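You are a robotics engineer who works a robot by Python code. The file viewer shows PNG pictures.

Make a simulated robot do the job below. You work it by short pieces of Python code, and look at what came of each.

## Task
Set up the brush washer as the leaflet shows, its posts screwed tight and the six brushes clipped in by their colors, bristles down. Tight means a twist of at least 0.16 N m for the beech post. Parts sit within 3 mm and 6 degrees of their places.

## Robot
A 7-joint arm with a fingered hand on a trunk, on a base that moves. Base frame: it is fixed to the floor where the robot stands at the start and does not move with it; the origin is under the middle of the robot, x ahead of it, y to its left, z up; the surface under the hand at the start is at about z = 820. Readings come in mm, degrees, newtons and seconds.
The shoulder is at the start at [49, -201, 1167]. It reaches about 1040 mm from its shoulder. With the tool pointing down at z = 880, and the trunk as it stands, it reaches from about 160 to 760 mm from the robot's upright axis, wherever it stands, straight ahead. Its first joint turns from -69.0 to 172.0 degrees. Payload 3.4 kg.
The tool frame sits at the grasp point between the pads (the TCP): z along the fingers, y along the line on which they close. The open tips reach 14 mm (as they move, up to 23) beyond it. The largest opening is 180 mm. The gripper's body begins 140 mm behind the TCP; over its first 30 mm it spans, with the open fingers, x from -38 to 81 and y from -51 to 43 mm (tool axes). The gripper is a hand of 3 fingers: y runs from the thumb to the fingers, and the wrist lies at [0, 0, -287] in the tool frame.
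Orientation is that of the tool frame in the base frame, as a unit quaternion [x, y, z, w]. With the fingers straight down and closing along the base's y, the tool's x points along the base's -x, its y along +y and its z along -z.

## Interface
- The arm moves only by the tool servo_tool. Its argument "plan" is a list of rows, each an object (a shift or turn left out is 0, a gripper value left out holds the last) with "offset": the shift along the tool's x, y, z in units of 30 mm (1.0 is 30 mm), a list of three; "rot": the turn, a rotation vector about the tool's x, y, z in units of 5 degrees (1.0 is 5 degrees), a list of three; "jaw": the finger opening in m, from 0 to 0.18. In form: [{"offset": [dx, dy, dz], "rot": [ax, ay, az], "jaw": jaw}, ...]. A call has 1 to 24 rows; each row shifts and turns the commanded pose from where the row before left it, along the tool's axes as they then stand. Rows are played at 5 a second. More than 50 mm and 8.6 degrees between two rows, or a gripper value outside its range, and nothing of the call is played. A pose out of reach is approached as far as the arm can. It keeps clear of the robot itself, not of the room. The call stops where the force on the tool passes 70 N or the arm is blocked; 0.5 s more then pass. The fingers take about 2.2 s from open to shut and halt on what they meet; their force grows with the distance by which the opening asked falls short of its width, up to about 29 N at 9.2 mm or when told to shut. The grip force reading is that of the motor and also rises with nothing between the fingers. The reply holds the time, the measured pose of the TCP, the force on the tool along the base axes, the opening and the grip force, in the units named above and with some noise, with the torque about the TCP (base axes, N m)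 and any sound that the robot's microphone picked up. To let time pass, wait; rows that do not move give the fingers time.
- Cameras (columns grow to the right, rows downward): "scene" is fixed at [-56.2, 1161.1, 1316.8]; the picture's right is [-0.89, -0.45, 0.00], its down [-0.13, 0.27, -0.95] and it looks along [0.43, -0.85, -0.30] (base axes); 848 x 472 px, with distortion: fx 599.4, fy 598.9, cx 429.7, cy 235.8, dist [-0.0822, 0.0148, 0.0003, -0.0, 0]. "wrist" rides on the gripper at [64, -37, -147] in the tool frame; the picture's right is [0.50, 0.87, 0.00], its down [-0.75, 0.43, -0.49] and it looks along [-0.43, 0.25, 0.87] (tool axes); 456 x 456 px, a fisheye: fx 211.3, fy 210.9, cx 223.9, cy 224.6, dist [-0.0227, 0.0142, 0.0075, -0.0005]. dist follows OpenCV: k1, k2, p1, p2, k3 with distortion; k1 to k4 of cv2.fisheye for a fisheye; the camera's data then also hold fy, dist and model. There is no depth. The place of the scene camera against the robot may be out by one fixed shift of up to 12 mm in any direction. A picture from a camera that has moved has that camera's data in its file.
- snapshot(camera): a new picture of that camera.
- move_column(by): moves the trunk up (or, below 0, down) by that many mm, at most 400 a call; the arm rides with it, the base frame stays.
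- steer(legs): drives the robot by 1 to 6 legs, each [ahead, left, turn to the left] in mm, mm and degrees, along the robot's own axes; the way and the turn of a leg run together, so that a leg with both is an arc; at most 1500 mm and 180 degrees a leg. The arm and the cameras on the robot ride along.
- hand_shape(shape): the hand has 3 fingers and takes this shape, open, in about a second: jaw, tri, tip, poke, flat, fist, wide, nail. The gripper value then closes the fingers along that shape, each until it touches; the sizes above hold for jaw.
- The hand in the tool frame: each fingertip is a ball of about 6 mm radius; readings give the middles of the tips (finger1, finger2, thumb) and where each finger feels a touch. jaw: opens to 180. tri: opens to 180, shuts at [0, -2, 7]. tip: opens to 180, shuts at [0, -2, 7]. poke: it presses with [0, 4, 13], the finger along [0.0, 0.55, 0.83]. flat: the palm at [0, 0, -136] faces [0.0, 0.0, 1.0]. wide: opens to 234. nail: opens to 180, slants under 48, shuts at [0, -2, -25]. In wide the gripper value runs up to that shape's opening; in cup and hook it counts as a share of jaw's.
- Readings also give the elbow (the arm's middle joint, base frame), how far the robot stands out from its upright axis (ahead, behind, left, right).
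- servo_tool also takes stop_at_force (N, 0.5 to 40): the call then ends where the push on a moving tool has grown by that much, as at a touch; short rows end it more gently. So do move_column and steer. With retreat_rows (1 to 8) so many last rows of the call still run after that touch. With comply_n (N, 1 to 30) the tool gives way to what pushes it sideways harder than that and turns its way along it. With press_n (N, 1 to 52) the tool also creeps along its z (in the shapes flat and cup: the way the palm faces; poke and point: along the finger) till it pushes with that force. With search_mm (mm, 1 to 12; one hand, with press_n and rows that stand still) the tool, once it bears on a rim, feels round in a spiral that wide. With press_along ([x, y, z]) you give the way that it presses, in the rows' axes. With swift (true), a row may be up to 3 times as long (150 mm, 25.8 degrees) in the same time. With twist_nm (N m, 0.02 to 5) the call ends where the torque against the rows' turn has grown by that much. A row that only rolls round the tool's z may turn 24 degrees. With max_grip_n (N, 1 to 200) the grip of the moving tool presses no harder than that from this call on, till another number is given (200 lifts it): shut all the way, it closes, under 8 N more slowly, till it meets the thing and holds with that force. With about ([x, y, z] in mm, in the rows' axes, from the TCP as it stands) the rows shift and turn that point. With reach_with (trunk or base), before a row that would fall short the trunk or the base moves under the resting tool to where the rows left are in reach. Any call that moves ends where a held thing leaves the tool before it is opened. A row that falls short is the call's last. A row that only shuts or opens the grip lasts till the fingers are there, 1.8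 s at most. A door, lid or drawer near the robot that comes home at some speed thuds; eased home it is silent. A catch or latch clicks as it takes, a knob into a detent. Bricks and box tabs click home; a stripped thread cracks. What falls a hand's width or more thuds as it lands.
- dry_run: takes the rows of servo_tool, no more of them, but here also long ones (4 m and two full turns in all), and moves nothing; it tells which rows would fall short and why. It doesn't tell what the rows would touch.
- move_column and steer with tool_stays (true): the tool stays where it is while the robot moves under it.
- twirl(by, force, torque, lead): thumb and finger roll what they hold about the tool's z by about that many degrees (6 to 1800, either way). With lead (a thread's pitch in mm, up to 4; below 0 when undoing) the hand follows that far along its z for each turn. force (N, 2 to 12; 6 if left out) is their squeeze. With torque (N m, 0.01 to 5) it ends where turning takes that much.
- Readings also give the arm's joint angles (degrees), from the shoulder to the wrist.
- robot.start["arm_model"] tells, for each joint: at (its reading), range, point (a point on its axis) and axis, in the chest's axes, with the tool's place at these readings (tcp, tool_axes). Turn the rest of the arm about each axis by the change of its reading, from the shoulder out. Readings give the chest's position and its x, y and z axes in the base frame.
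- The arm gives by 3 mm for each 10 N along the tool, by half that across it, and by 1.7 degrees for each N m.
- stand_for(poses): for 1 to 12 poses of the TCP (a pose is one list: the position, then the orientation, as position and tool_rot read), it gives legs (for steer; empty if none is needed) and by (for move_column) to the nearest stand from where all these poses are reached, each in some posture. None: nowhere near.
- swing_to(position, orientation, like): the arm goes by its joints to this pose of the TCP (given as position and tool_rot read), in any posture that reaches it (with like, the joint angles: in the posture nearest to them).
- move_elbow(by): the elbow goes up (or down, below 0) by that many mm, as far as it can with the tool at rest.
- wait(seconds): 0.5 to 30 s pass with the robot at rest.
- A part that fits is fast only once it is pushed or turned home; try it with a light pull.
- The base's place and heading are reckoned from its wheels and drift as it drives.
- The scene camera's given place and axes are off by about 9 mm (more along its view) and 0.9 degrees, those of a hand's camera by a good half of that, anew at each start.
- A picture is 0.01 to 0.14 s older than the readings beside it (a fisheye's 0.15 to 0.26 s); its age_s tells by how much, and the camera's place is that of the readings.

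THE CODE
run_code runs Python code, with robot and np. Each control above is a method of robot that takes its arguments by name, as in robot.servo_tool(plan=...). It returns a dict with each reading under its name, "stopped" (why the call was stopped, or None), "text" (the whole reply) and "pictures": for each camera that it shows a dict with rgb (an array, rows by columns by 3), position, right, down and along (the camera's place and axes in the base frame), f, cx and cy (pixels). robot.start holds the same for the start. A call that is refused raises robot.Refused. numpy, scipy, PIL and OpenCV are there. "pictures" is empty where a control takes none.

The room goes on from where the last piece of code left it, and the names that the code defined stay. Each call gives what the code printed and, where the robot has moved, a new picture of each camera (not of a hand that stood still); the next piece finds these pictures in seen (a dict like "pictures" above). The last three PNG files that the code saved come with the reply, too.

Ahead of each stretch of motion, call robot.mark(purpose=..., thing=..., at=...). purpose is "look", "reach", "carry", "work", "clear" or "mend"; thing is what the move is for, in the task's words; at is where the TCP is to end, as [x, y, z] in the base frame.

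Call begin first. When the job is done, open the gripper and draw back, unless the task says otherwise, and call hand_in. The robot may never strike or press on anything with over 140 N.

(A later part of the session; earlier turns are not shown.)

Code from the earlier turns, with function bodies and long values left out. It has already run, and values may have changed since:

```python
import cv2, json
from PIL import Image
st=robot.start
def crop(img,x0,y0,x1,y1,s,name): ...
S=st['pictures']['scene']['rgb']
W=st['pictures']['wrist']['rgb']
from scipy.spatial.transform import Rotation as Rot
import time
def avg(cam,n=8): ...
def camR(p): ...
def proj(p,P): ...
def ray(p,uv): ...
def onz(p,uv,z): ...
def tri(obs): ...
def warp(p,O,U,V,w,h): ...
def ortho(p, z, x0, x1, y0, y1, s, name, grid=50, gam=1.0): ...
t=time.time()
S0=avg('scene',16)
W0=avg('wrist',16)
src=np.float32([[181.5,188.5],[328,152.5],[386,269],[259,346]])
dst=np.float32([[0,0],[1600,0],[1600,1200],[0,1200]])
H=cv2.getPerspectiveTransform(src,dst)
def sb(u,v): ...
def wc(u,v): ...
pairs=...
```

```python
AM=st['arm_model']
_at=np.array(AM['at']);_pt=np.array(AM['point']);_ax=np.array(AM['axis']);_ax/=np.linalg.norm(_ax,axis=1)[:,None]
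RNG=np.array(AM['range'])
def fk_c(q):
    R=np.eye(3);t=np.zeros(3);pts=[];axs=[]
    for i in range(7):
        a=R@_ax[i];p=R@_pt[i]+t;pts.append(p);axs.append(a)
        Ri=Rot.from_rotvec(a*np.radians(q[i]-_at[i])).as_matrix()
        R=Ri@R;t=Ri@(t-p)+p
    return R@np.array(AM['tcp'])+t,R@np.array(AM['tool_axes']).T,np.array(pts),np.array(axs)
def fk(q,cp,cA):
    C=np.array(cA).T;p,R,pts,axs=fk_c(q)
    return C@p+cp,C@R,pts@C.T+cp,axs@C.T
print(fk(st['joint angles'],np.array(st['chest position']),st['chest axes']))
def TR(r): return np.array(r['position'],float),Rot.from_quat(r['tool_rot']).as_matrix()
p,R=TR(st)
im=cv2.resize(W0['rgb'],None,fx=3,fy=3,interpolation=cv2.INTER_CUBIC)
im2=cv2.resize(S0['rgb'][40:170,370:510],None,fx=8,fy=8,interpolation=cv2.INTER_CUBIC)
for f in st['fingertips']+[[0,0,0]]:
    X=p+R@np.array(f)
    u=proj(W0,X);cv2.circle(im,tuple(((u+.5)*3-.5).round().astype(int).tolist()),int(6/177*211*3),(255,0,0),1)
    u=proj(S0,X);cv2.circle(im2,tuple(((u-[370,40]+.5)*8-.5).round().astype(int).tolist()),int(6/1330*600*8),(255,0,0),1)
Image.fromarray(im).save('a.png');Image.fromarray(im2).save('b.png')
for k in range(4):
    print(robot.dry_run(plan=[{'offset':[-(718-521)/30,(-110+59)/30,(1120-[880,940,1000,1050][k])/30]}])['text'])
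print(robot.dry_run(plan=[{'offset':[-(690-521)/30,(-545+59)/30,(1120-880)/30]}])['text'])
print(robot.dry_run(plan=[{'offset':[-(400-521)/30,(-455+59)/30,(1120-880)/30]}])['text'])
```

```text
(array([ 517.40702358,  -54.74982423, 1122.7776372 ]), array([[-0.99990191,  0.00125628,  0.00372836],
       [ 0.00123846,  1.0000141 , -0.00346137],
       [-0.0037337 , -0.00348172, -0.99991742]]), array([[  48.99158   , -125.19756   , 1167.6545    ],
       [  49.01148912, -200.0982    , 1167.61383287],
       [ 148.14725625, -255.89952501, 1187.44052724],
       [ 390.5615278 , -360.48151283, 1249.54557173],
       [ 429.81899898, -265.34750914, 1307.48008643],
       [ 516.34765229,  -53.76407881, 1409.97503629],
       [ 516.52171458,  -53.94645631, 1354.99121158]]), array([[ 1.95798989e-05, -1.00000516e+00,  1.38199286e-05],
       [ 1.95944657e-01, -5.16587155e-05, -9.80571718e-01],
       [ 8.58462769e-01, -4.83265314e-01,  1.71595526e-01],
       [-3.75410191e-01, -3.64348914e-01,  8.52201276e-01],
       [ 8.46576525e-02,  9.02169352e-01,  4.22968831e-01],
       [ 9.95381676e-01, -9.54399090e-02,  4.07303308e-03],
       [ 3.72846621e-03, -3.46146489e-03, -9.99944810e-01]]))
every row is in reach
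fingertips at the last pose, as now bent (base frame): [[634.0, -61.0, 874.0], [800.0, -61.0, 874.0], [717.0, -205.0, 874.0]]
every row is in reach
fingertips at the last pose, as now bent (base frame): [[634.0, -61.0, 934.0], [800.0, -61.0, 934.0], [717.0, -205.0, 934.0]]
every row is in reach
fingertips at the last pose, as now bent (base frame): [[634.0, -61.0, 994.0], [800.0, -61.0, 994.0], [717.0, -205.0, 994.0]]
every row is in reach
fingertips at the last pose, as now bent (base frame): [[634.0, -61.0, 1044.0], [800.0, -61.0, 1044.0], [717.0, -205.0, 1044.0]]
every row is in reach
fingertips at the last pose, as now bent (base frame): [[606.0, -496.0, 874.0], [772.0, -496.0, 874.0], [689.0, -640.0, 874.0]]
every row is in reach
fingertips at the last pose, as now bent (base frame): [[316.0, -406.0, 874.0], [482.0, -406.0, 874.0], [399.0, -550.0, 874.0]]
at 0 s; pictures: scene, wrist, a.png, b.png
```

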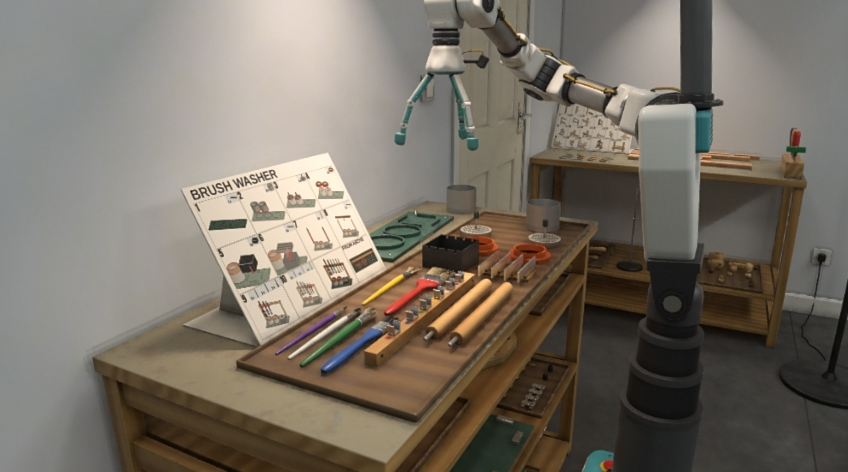

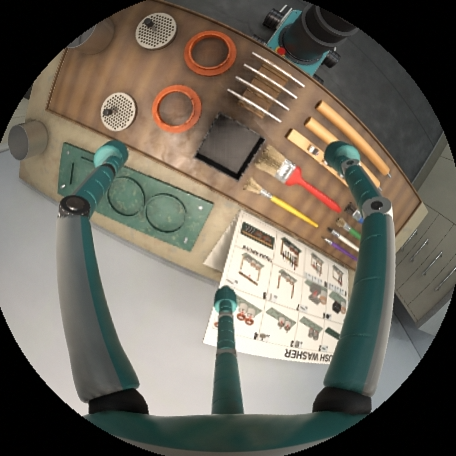

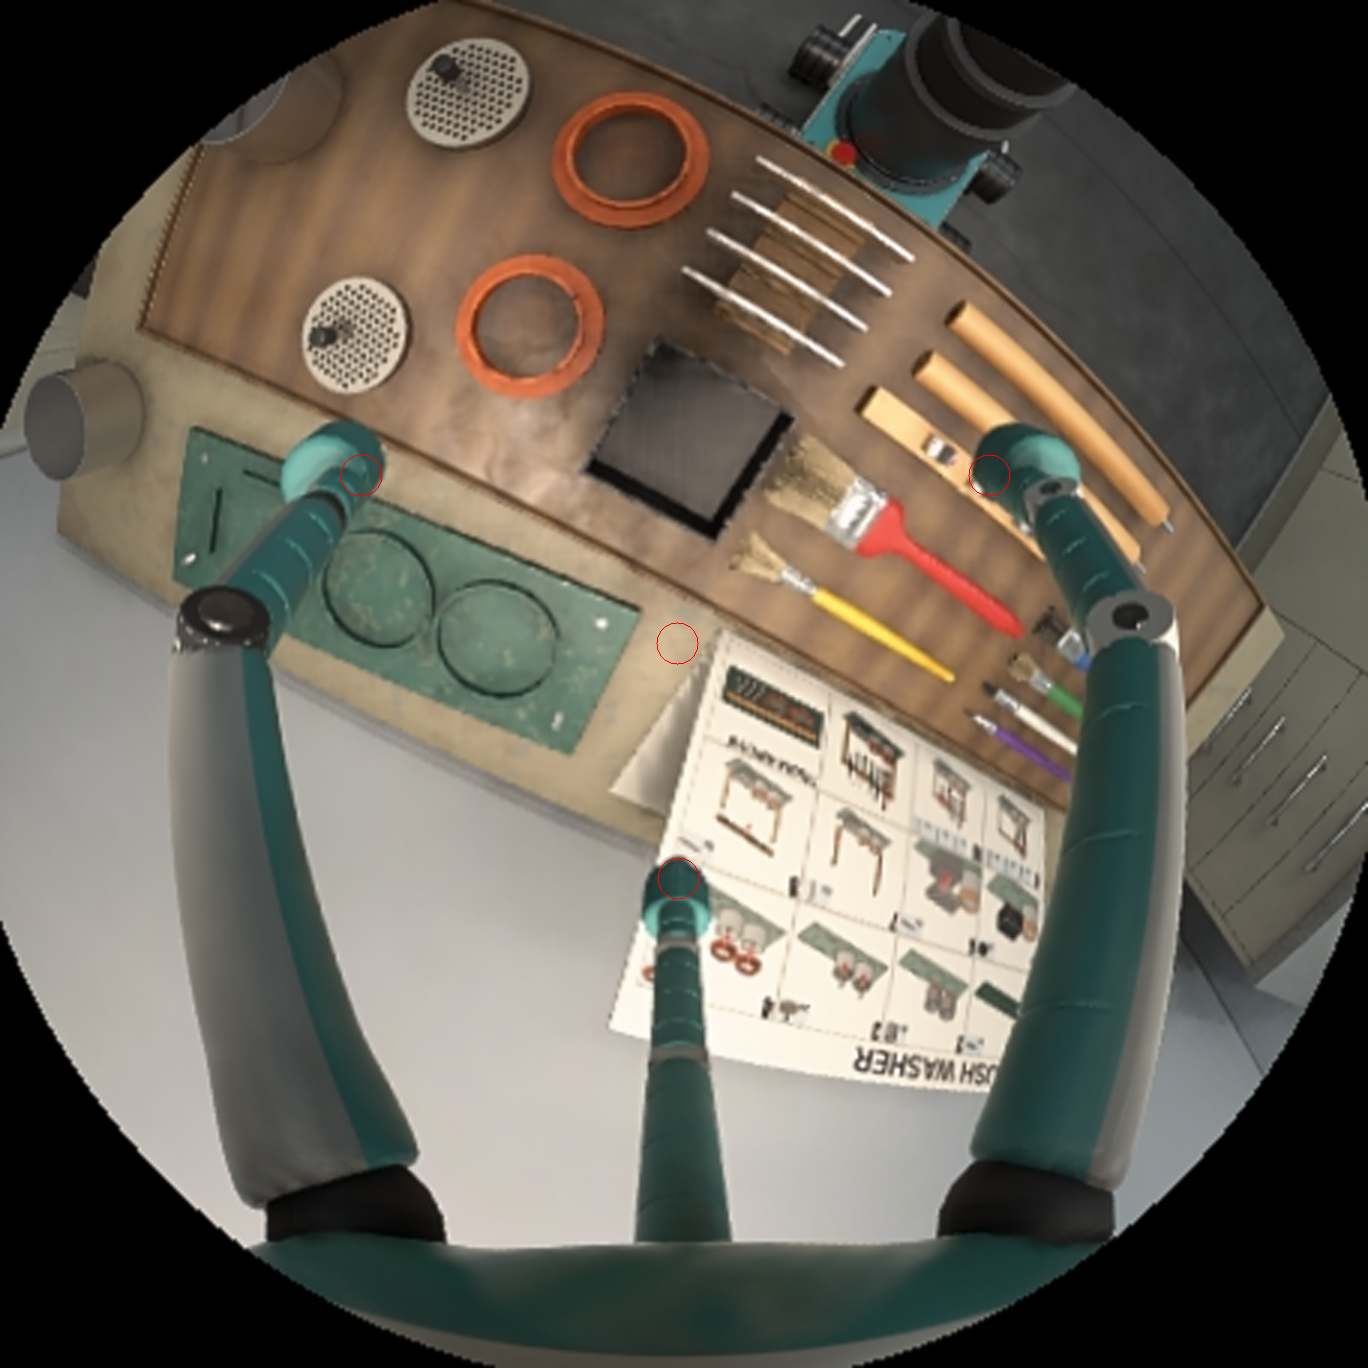

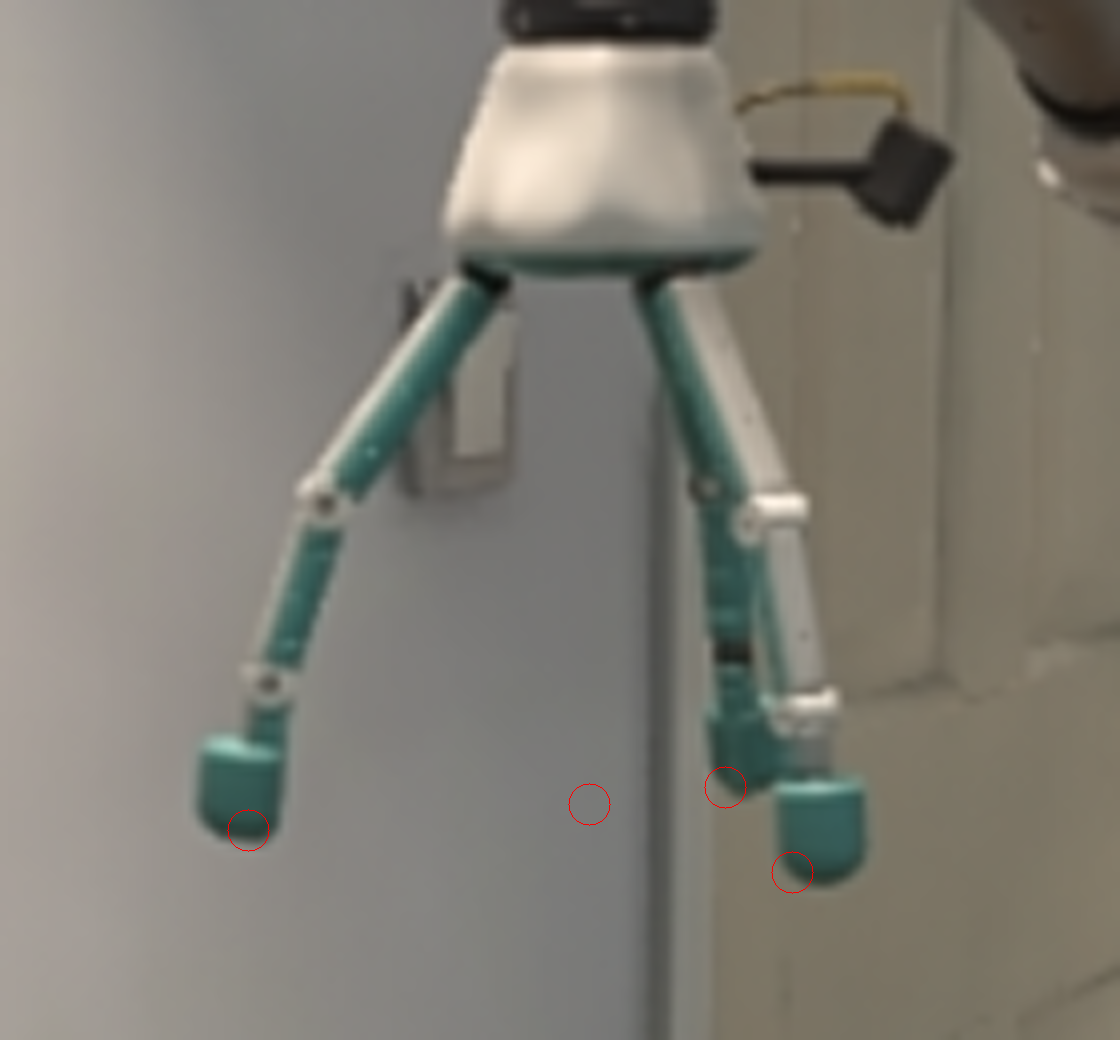

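```python
from scipy.spatial.transform import Slerp
import pickle
R0=np.diag([-1.,1,-1])
def Rz(a): return Rot.from_euler('z',a,degrees=True).as_matrix()
def Ry(a): return Rot.from_euler('y',a,degrees=True).as_matrix()
def Rx(a): return Rot.from_euler('x',a,degrees=True).as_matrix()
def Rd(psi): return Rz(psi)@R0
class G: pass
G.last=st; G.jaw=0.18; G.pics={}
def state(n=1):
    rs=[robot.snapshot(camera='wrist') for i in range(n)]
    p=np.mean([r['position'] for r in rs],0);R=Rot.from_quat([r['tool_rot'] for r in rs]).mean().as_matrix()
    return p,R
def rows_from(p0,R0_,poses):
    rows=[];p=np.array(p0,float);R=R0_
    for P,Q,j in poses:
        row={'offset':(R.T@(P-p)/30).tolist(),'rot':(Rot.from_matrix(R.T@Q).as_rotvec(degrees=True)/5).tolist()}
        if j is not None: row['jaw']=float(j)
        rows.append(row);p=np.array(P,float);R=Q
    return rows
def path(p0,R0_,wps,step=40,astep=7,blend=40,jaw0=None,jaw=None,jspan=(0,1),ease=True,nmin=1):
    # wps: list of (p,R); corners rounded
    Ps=[np.array(p0,float)]+[np.array(w[0],float) for w in wps];Rs=[R0_]
    for w in wps: Rs.append(Rs[-1] if w[1] is None else w[1])
    L=[max(np.linalg.norm(Ps[i+1]-Ps[i])/step,np.degrees(Rot.from_matrix(Rs[i].T@Rs[i+1]).magnitude())/astep,1e-6) for i in range(len(wps))]
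    T=np.r_[0,np.cumsum(L)];N=600;s=np.linspace(0,T[-1],N)
    P=np.stack([np.interp(s,T,[q[k] for q in Ps]) for k in range(3)],1)
    Q=Slerp(T,Rot.from_matrix(Rs))(np.clip(s,0,T[-1])).as_quat()
    for i in range(1,N):
        if Q[i]@Q[i-1]<0: Q[i]*=-1
    if len(wps)>1 and blend>0:
        h=int(min(blend/step,min(L[0],L[-1])*.8)/T[-1]*N)
        if h>0:
            def sm(A):
                B=np.r_[2*A[0]-A[h:0:-1],A,2*A[-1]-A[-2:-h-2:-1]];k=np.ones(2*h+1)/(2*h+1)
                return np.stack([np.convolve(B[:,c],k,'valid') for c in range(A.shape[1])],1)
            P=sm(P);Q=sm(Q)
    n=max(nmin,int(np.ceil(T[-1]+(1.4 if ease and T[-1]>1.5 else 0))))
    v=np.ones(n)
    if ease and n>=3:
        v[0]=.55;v[-1]=.35
        if n>=5: v[-2]=.75
    u=np.cumsum(v)/v.sum()
    out=[]
    for x in u:
        f=x*(N-1);i=min(int(f),N-2);a=f-i
        j=None
        if jaw is not None:
            b=np.clip((x-jspan[0])/max(jspan[1]-jspan[0],1e-6),0,1);j=jaw0+(jaw-jaw0)*b
        out.append((P[i]*(1-a)+P[i+1]*a,Rot.from_quat(Q[i]*(1-a)+Q[i+1]*a).as_matrix(),j))
    return out
def show(r):
    p,R=TR(r);G.last=r
    ks=[k for k in r if k not in('text','pictures','position','tool_rot','stopped','time_s','force','wrist_torque','opening','gripper_force','shape','fingertips','joint angles','elbow','trunk travel left (down, up)','robot x, y, heading','stands out','chest position','chest axes')]
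    print('t',r['time_s'],'p',p,'z',R[:,2].round(3),'y',R[:,1].round(3),'F',r['force'],'T',r['wrist_torque'],'open',r['opening'],'gf',r['gripper_force'],'stop',r['stopped'])
    print('   q',r['joint angles'],'tips',r['fingertips'],{k:r[k] for k in ks})
def go(wps,jaw=None,jspan=(0,1),step=40,astep=7,blend=40,ease=True,nmin=1,hold=0,dry=False,frm=None,**kw):
    p,R=frm if frm is not None else state(3)
    poses=path(p,R,wps,step,astep,blend,G.jaw,None if jaw is None else jaw/1000,jspan,ease,nmin)
    rows=rows_from(p,R,poses)+[{} for i in range(hold)]
    if dry:
        k=max(1,int(np.ceil(len(poses)/24)));sub=poses[k-1::k]
        if sub[-1] is not poses[-1]: sub=sub+[poses[-1]]
        print(len(rows),robot.dry_run(plan=rows_from(p,R,sub))['text']);return
    for i in range(0,len(rows),24):
        r=robot.servo_tool(plan=rows[i:i+24],**kw)
        if r['stopped']: break
    if jaw is not None: G.jaw=jaw/1000
    show(r);return r
def look(name,n=6):
    rs=[robot.snapshot(camera='wrist') for i in range(n)]
    q=dict(rs[-1]['pictures']['wrist'])
    q['rgb']=np.clip(np.mean([r['pictures']['wrist']['rgb'] for r in rs],0)+.5,0,255).astype(np.uint8)
    for k in('position','right','down','along'): q[k]=np.mean([r['pictures']['wrist'][k] for r in rs],0)
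    q['tp']=np.mean([r['position'] for r in rs],0);q['tR']=Rot.from_quat([r['tool_rot'] for r in rs]).mean().as_matrix()
    q['tips']=np.mean([r['fingertips'] for r in rs],0);q['base']=rs[-1]['robot x, y, heading'];q['q']=rs[-1]['joint angles']
    G.pics[name]=q
    with open('pics.pkl','wb') as f: pickle.dump(G.pics,f)
    print(name,q['tp'].round(1),'sd',np.std([r['position'] for r in rs],0).round(2),'cam in tool',(q['tR'].T@(q['position']-q['tp'])).round(2))
    return q
W0=look('w0',12)
robot.mark(purpose='reach',thing='far cup',at=[687,-545,880])
r=go([([625,-235,1010],Rd(-12))],jaw=150)
print(r['text'])
W1=look('w1')
crop(W1['rgb'],0,0,456,456,3,'a.png')
ortho(W1,832,600,850,-480,20,3,'b.png')
```

```text
Traceback (most recent call last):
  File "code5", line 82, in <module>
    W0=look('w0',12)
  File "code5", line 76, in look
    q['tp']=np.mean([r['position'] for r in rs],0);q['tR']=Rot.from_quat([r['tool_rot'] for r in rs]).mean().as_matrix()
                     ~^^^^^^^^^^^^
KeyError: 'position'
at 0 s; pictures: none, as the robot has not moved
```

```python
rs=[robot.snapshot(camera='wrist') for i in range(5)]
print(rs[0].keys(),rs[0]['text'])
for r in rs:
    q=r['pictures']['wrist'];print(q['position'],q['right'],q['down'],q['along'])
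p,R=TR(st);q=st['pictures']['wrist']
print(R.T@(q['position']-p),(camR(q)@R).round(4))
```

```text
dict_keys(['stopped', 'text', 'taken', 'pictures']) taken
[ 458.   -96.8 1266.8] [-0.4985  0.8669  0.0018] [0.7547 0.4329 0.4931] [ 0.4266  0.2471 -0.87  ]
[ 458.   -96.8 1266.8] [-0.4985  0.8669  0.0018] [0.7547 0.4329 0.4931] [ 0.4266  0.2471 -0.87  ]
[ 458.   -96.8 1266.8] [-0.4985  0.8669  0.0018] [0.7547 0.4329 0.4931] [ 0.4266  0.2471 -0.87  ]
[ 458.   -96.8 1266.8] [-0.4985  0.8669  0.0018] [0.7547 0.4329 0.4931] [ 0.4266  0.2471 -0.87  ]
[ 458.   -96.8 1266.8] [-0.4985  0.8669  0.0018] [0.7547 0.4329 0.4931] [ 0.4266  0.2471 -0.87  ]
[  63.66912809  -37.57948226 -146.74861035] [[ 0.4967  0.8679  0.0009]
 [-0.7545  0.4324 -0.4937]
 [-0.4289  0.2445  0.8696]]
at 0 s; pictures: none, as the robot has not moved
```

```python
G.he=[]
def he_add(r):
    if 'wrist' in r.get('pictures',{}) and 'position' in r:
        p,R=TR(r);q=r['pictures']['wrist'];G.he.append((R.T@(q['position']-p),camR(q)@R))
    G.ht=np.mean([h[0] for h in G.he],0);G.hR=Rot.from_matrix([h[1] for h in G.he]).mean().as_matrix()
he_add(st)
def tool_of(q):
    R=camR(q).T@G.hR;return q['position']-R@G.ht,R
def state(n=1):
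    return tool_of(robot.snapshot(camera='wrist')['pictures']['wrist'])
_show=show
def show(r):
    he_add(r);_show(r)
def look(name,n=6):
    rs=[robot.snapshot(camera='wrist') for i in range(n+1)][1:]
    q=dict(rs[-1]['pictures']['wrist'])
    q['rgb']=np.clip(np.mean([r['pictures']['wrist']['rgb'] for r in rs],0)+.5,0,255).astype(np.uint8)
    q['tips']=np.array(G.last['fingertips']);q['base']=G.last['robot x, y, heading'];q['q']=G.last['joint angles']
    G.pics[name]=q
    with open('pics.pkl','wb') as f: pickle.dump(G.pics,f)
    print(name,tool_of(q)[0].round(1))
    return q
W0=look('w0',12)
robot.mark(purpose='reach',thing='far cup',at=[687,-545,880])
r=go([([625,-235,1010],Rd(-12))],jaw=150)
print(r['text'])
W1=look('w1')
print(G.he)
crop(W1['rgb'],0,0,456,456,3,'a.png')
ortho(W1,832,600,850,-480,20,3,'b.png')
```

```text
w0 [ 521.3  -58.8 1120. ]
t 3.1 p [ 624.4 -234.5 1010.1] z [ 0.004 -0.002 -1.   ] y [ 0.207  0.978 -0.002] F [-0.5, 0.7, -0.1] T [-0.02, 0.04, 0.0] open 151.1 gf 0.1 stop None
   q [98.1, 44.8, -81.9, 97.8, 94.2, -100.9, -24.6] tips [[70.0, 39.4, 7.8], [-70.0, 40.0, 8.5], [-0.4, -81.3, 7.8]] {"joints allow a turn about the tool's z of": [200.0, -140.0]}
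time_s: 3.1
position: [624.4, -234.5, 1010.1]
tool_rot: [0.104, 0.995, -0.001, 0.002]
force: [-0.5, 0.7, -0.1]
wrist_torque: [-0.02, 0.04, 0.0]
opening: 151.1
gripper_force: 0.1
shape: jaw
fingertips: [[70.0, 39.4, 7.8], [-70.0, 40.0, 8.5], [-0.4, -81.3, 7.8]]
joint angles: [98.1, 44.8, -81.9, 97.8, 94.2, -100.9, -24.6]
elbow: [330.7, -449.4, 1233.9]
joints allow a turn about the tool's z of: [200.0, -140.0]
trunk travel left (down, up): [-275.0, 267.0]
robot x, y, heading: [-2.4, 0.3, -0.2]
stands out: [716.0, 256.0, 238.0, 532.0]
chest position: [23.6, -5.2, 1204.9]
chest axes: [[0.9979, 0.0003, -0.0655], [0.0, 1.0, 0.0044], [0.0655, -0.0044, 0.9978]]
w1 [ 625.3 -233.1 1012.2]
[(array([  63.66912809,  -37.57948226, -146.74861035]), array([[ 0.49673897,  0.8678995 ,  0.00092444],
       [-0.75453563,  0.43238144, -0.49368236],
       [-0.42886638,  0.24453375,  0.86964181]]))]
at 3 s; pictures: scene, wrist, a.png, b.png
```

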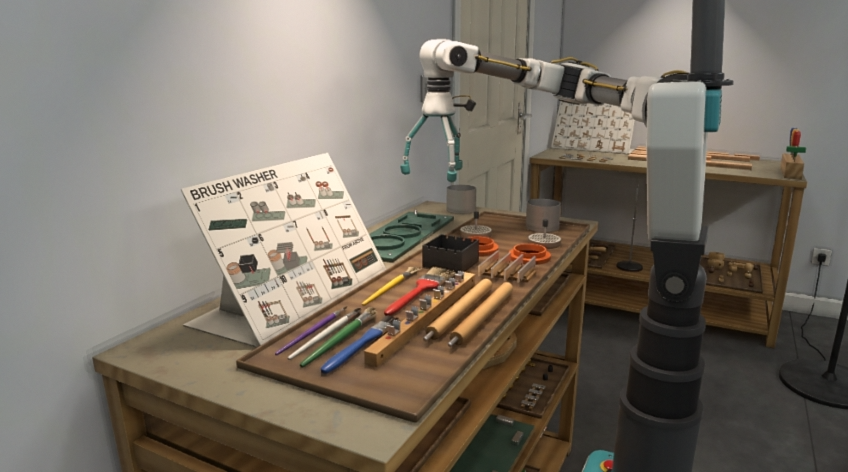

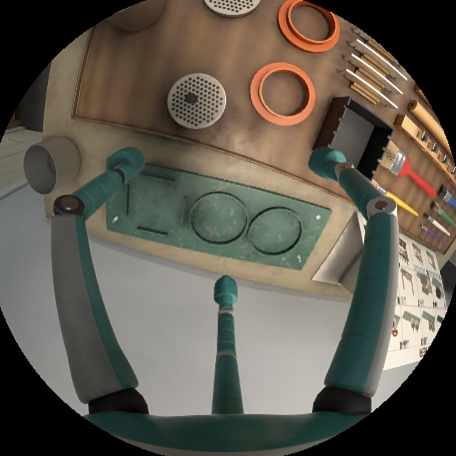

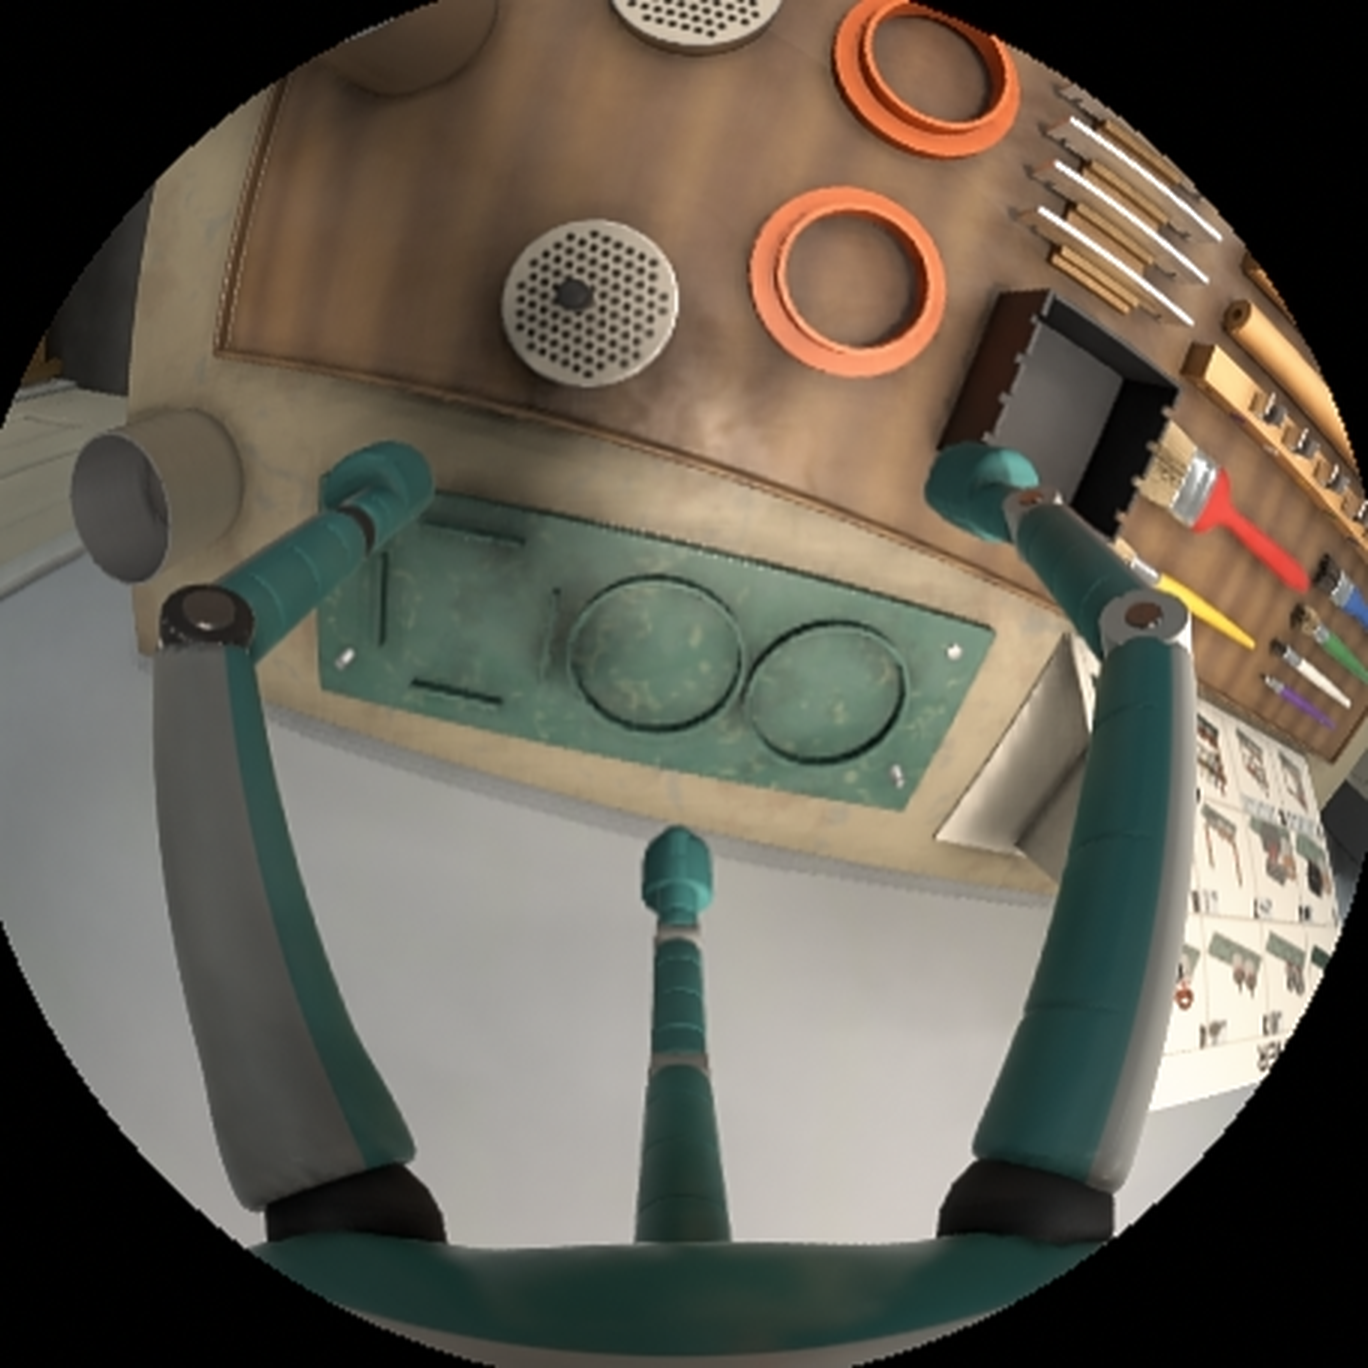

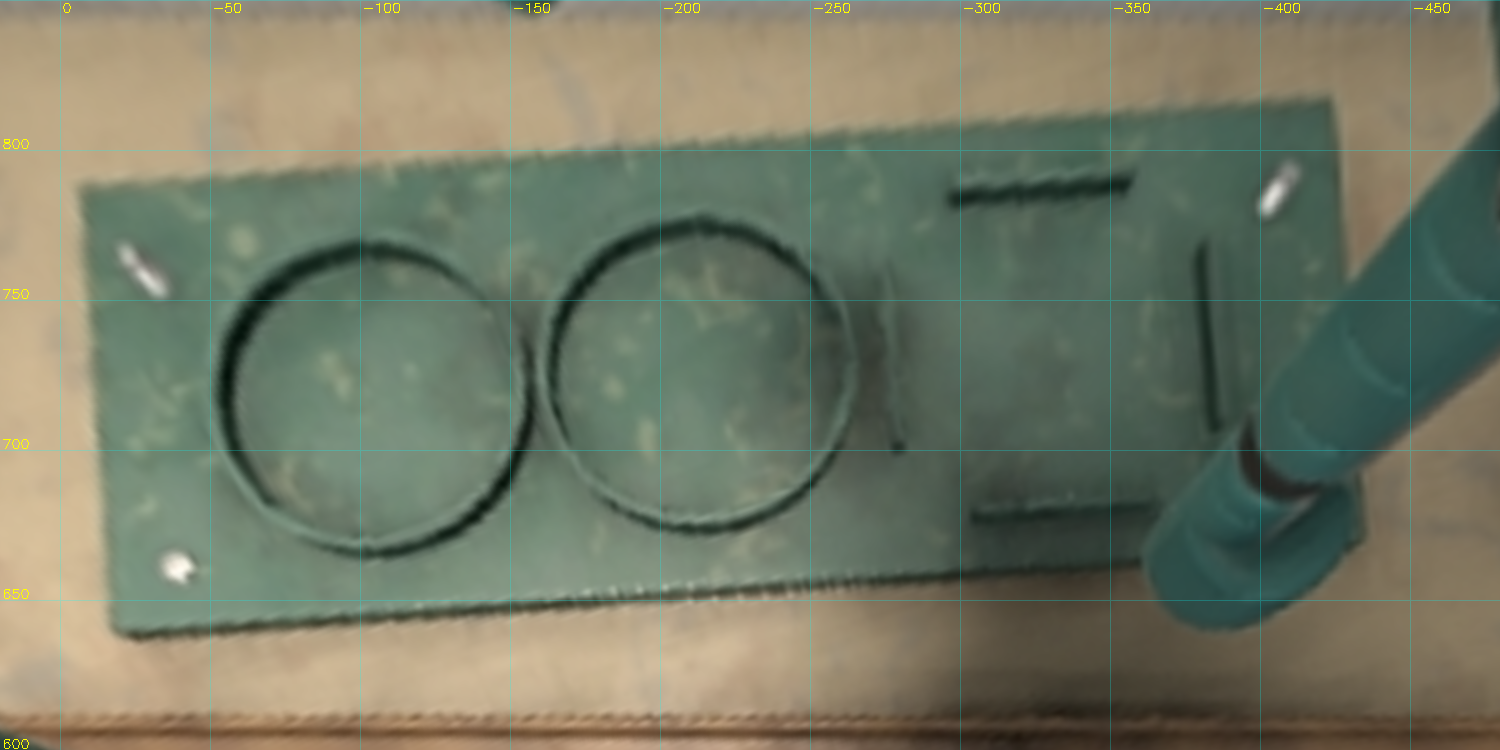

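```python
print(tool_of(seen['wrist'])[0], state()[0], state()[0])
for i in range(2):
    r=robot.wait(seconds=0.5);print(r['position'],r['tool_rot'],r['joint angles'],r['chest position'],r['time_s'],r['pictures'].keys())
    p,R=state();print('  ',p.round(2),Rot.from_matrix(R).as_quat().round(4))
```

```text
[ 625.32867034 -233.05411807 1012.19371564] [ 625.32867034 -233.05411807 1012.19371564] [ 625.32867034 -233.05411807 1012.19371564]
[624.7, -234.1, 1010.4] [0.104, 0.995, -0.001, 0.002] [98.1, 44.7, -81.9, 97.7, 94.2, -101.0, -24.6] [23.6, -5.2, 1204.9] 3.6 dict_keys([])
   [ 625.64 -232.65 1012.5 ] [ 1.016e-01  9.948e-01 -2.000e-03  5.000e-04]
[624.7, -234.1, 1010.4] [0.104, 0.995, -0.001, 0.002] [98.1, 44.7, -81.9, 97.7, 94.2, -101.0, -24.6] [23.6, -5.2, 1204.9] 4.2 dict_keys([])
   [ 625.64 -232.65 1012.5 ] [ 1.016e-01  9.948e-01 -2.000e-03  5.000e-04]
at 4 s; pictures: scene, wrist
```

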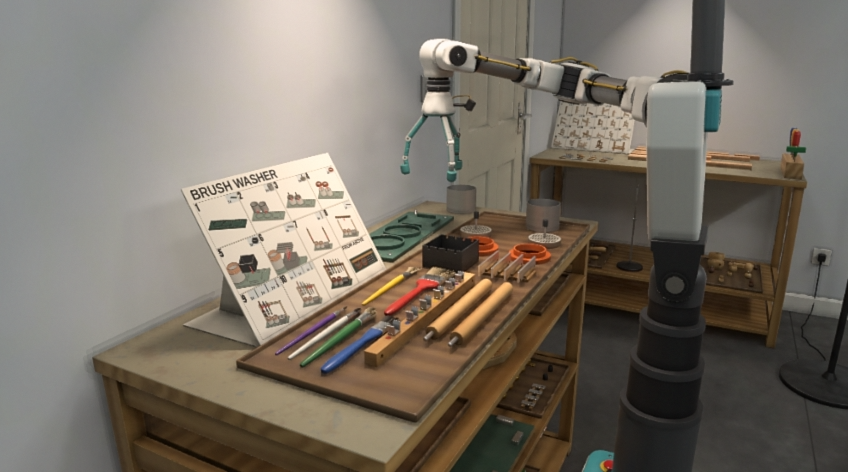

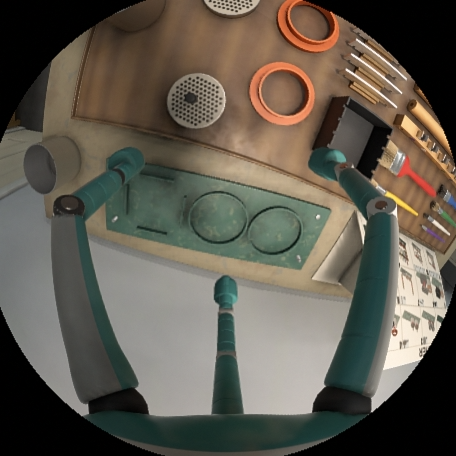

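```python
def state(n=1): return TR(G.last)
_look=look
def look(name,n=6):
    q=_look(name,n);q['tp'],q['tR']=TR(G.last);return q
G.pics['w0']['tp'],G.pics['w0']['tR']=TR(st)
G.last=r
W1=look('w1')
print(tri([(W0,wc(53,424)),(W1,wc(120,508))]))
r=go([([685,-540,955],Rd(-30))],jaw=135)
W2=look('w2')
crop(W2['rgb'],0,0,456,456,3,'a.png')
ortho(W2,896,600,780,-640,-440,5,'b.png',grid=20)
```

```text
w1 [ 625.6 -232.7 1012.5]
(array([ 698.19989606, -560.11756226,  881.18774959]), [array([0.6, 1.1]), array([-1. , -1.4])])
t 6.7 p [ 682.7 -541.7  959.2] z [-0.002  0.001 -1.   ] y [ 0.502  0.865 -0.001] F [-0.4, 0.6, -0.9] T [0.02, -0.02, 0.01] open 136.5 gf 0.0 stop None
   q [95.6, 48.4, -83.1, 53.6, 85.7, -97.3, -54.9] tips [[63.7, 37.7, 6.9], [-64.7, 37.0, 7.5], [-0.7, -73.7, 8.1]] {"joints allow a turn about the tool's z of": [230.0, -110.0]}
w2 [ 683.2 -541.5  958.5]
at 7 s; pictures: scene, wrist, a.png, b.png
```

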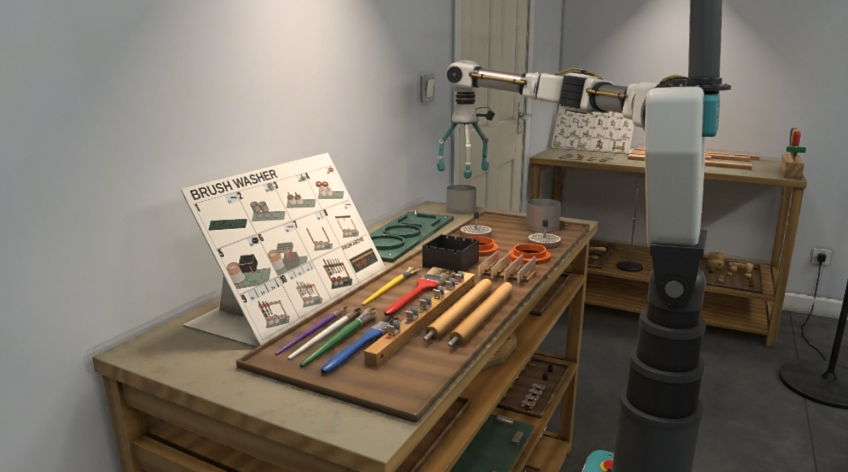

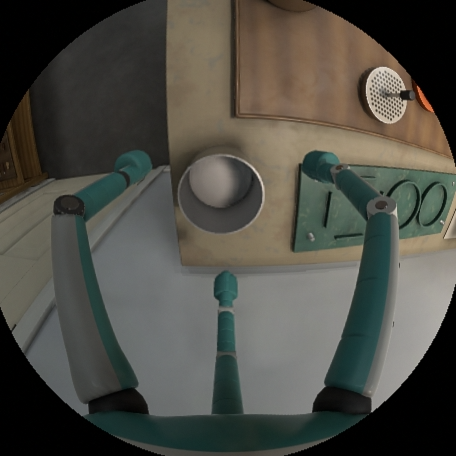

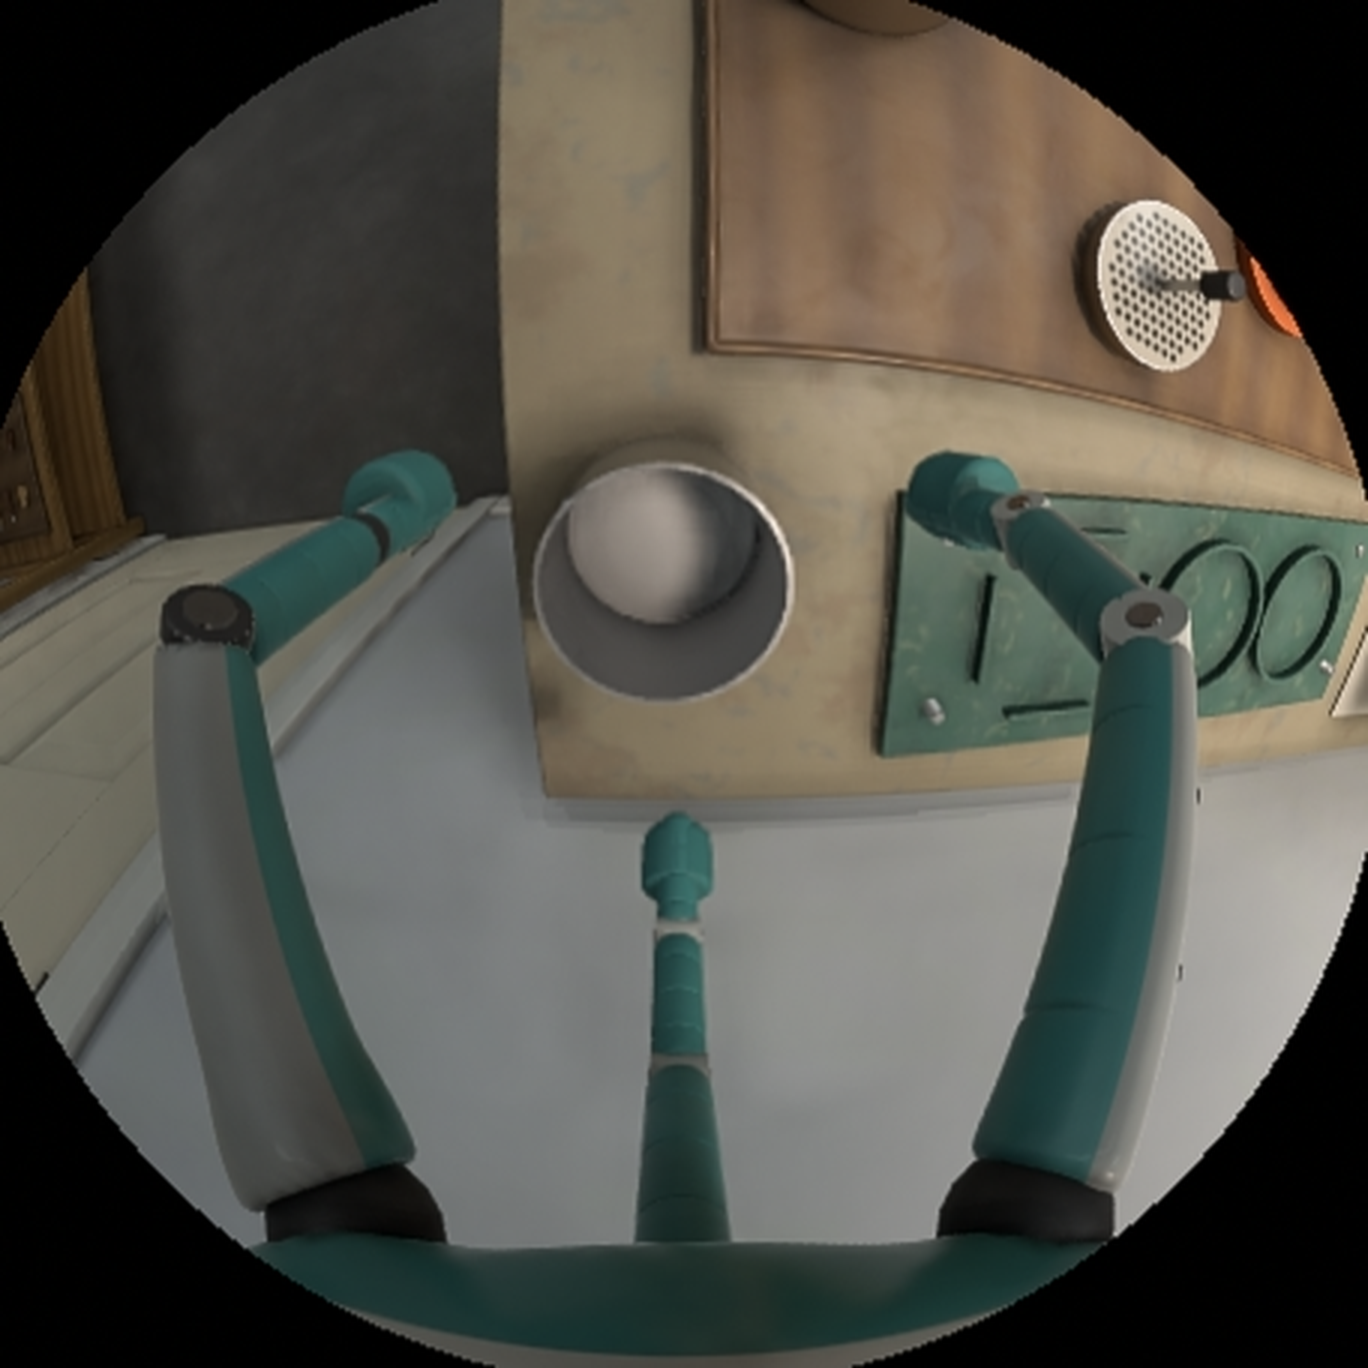

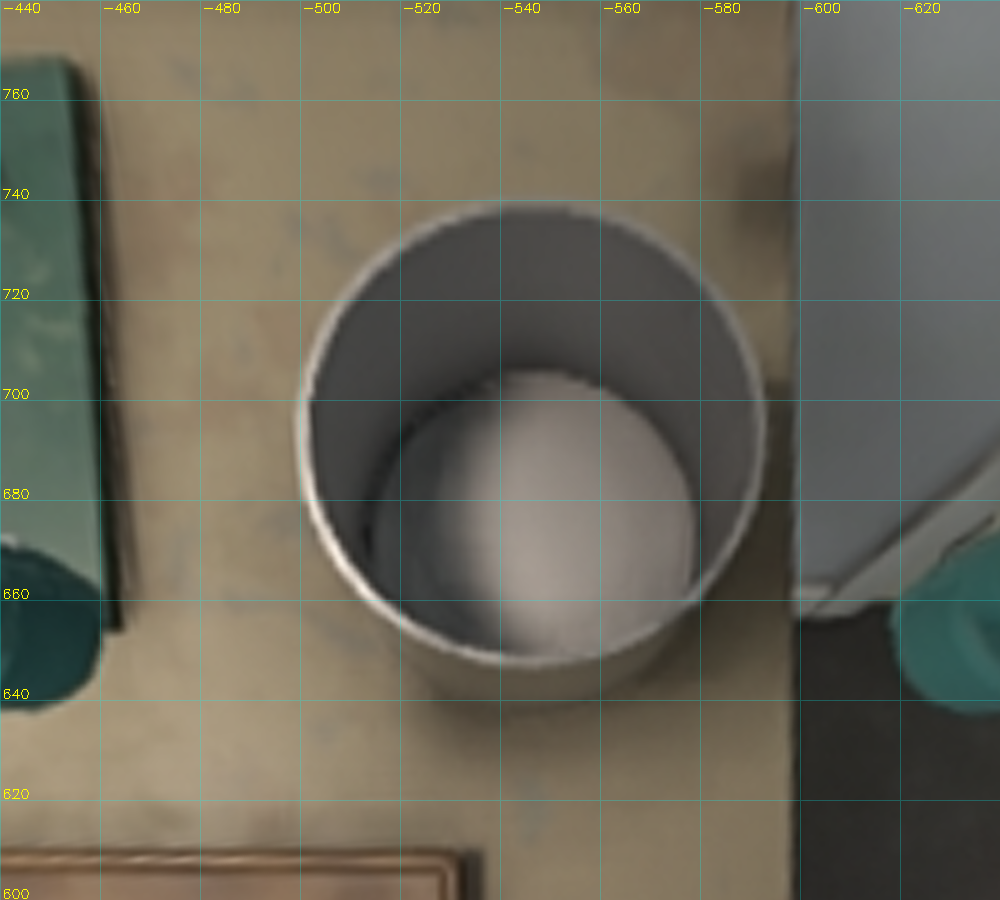

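```python
from scipy.optimize import least_squares
def ortho_raw(p,z,x0,x1,y0,y1,s): return ortho(p,z,x0,x1,y0,y1,s,None,grid=0)
ims=[ortho_raw(p,832,480,860,-620,40,1.2) for p in (W0,W1,W2)]
Image.fromarray(np.vstack(ims)).save('a.png')
ims=[ortho_raw(p,842,480,600,-365,-245,4.5) for p in (W0,W1,W2)]
Image.fromarray(np.hstack(ims)).save('b.png')
for k in('w0','w1','w2'):
    q=G.pics[k];p,R=tool_of(q);print(k,(p-q['tp']).round(2),Rot.from_matrix(R@q['tR'].T).as_rotvec(degrees=True).round(2))
```

```text
w0 [0. 0. 0.] [ 0.  0. -0.]
w1 [0.94 1.45 2.1 ] [-0.09  0.18  0.28]
w2 [ 0.49  0.19 -0.72] [0.08 0.26 0.21]
at 7 s; pictures: a.png, b.png
```

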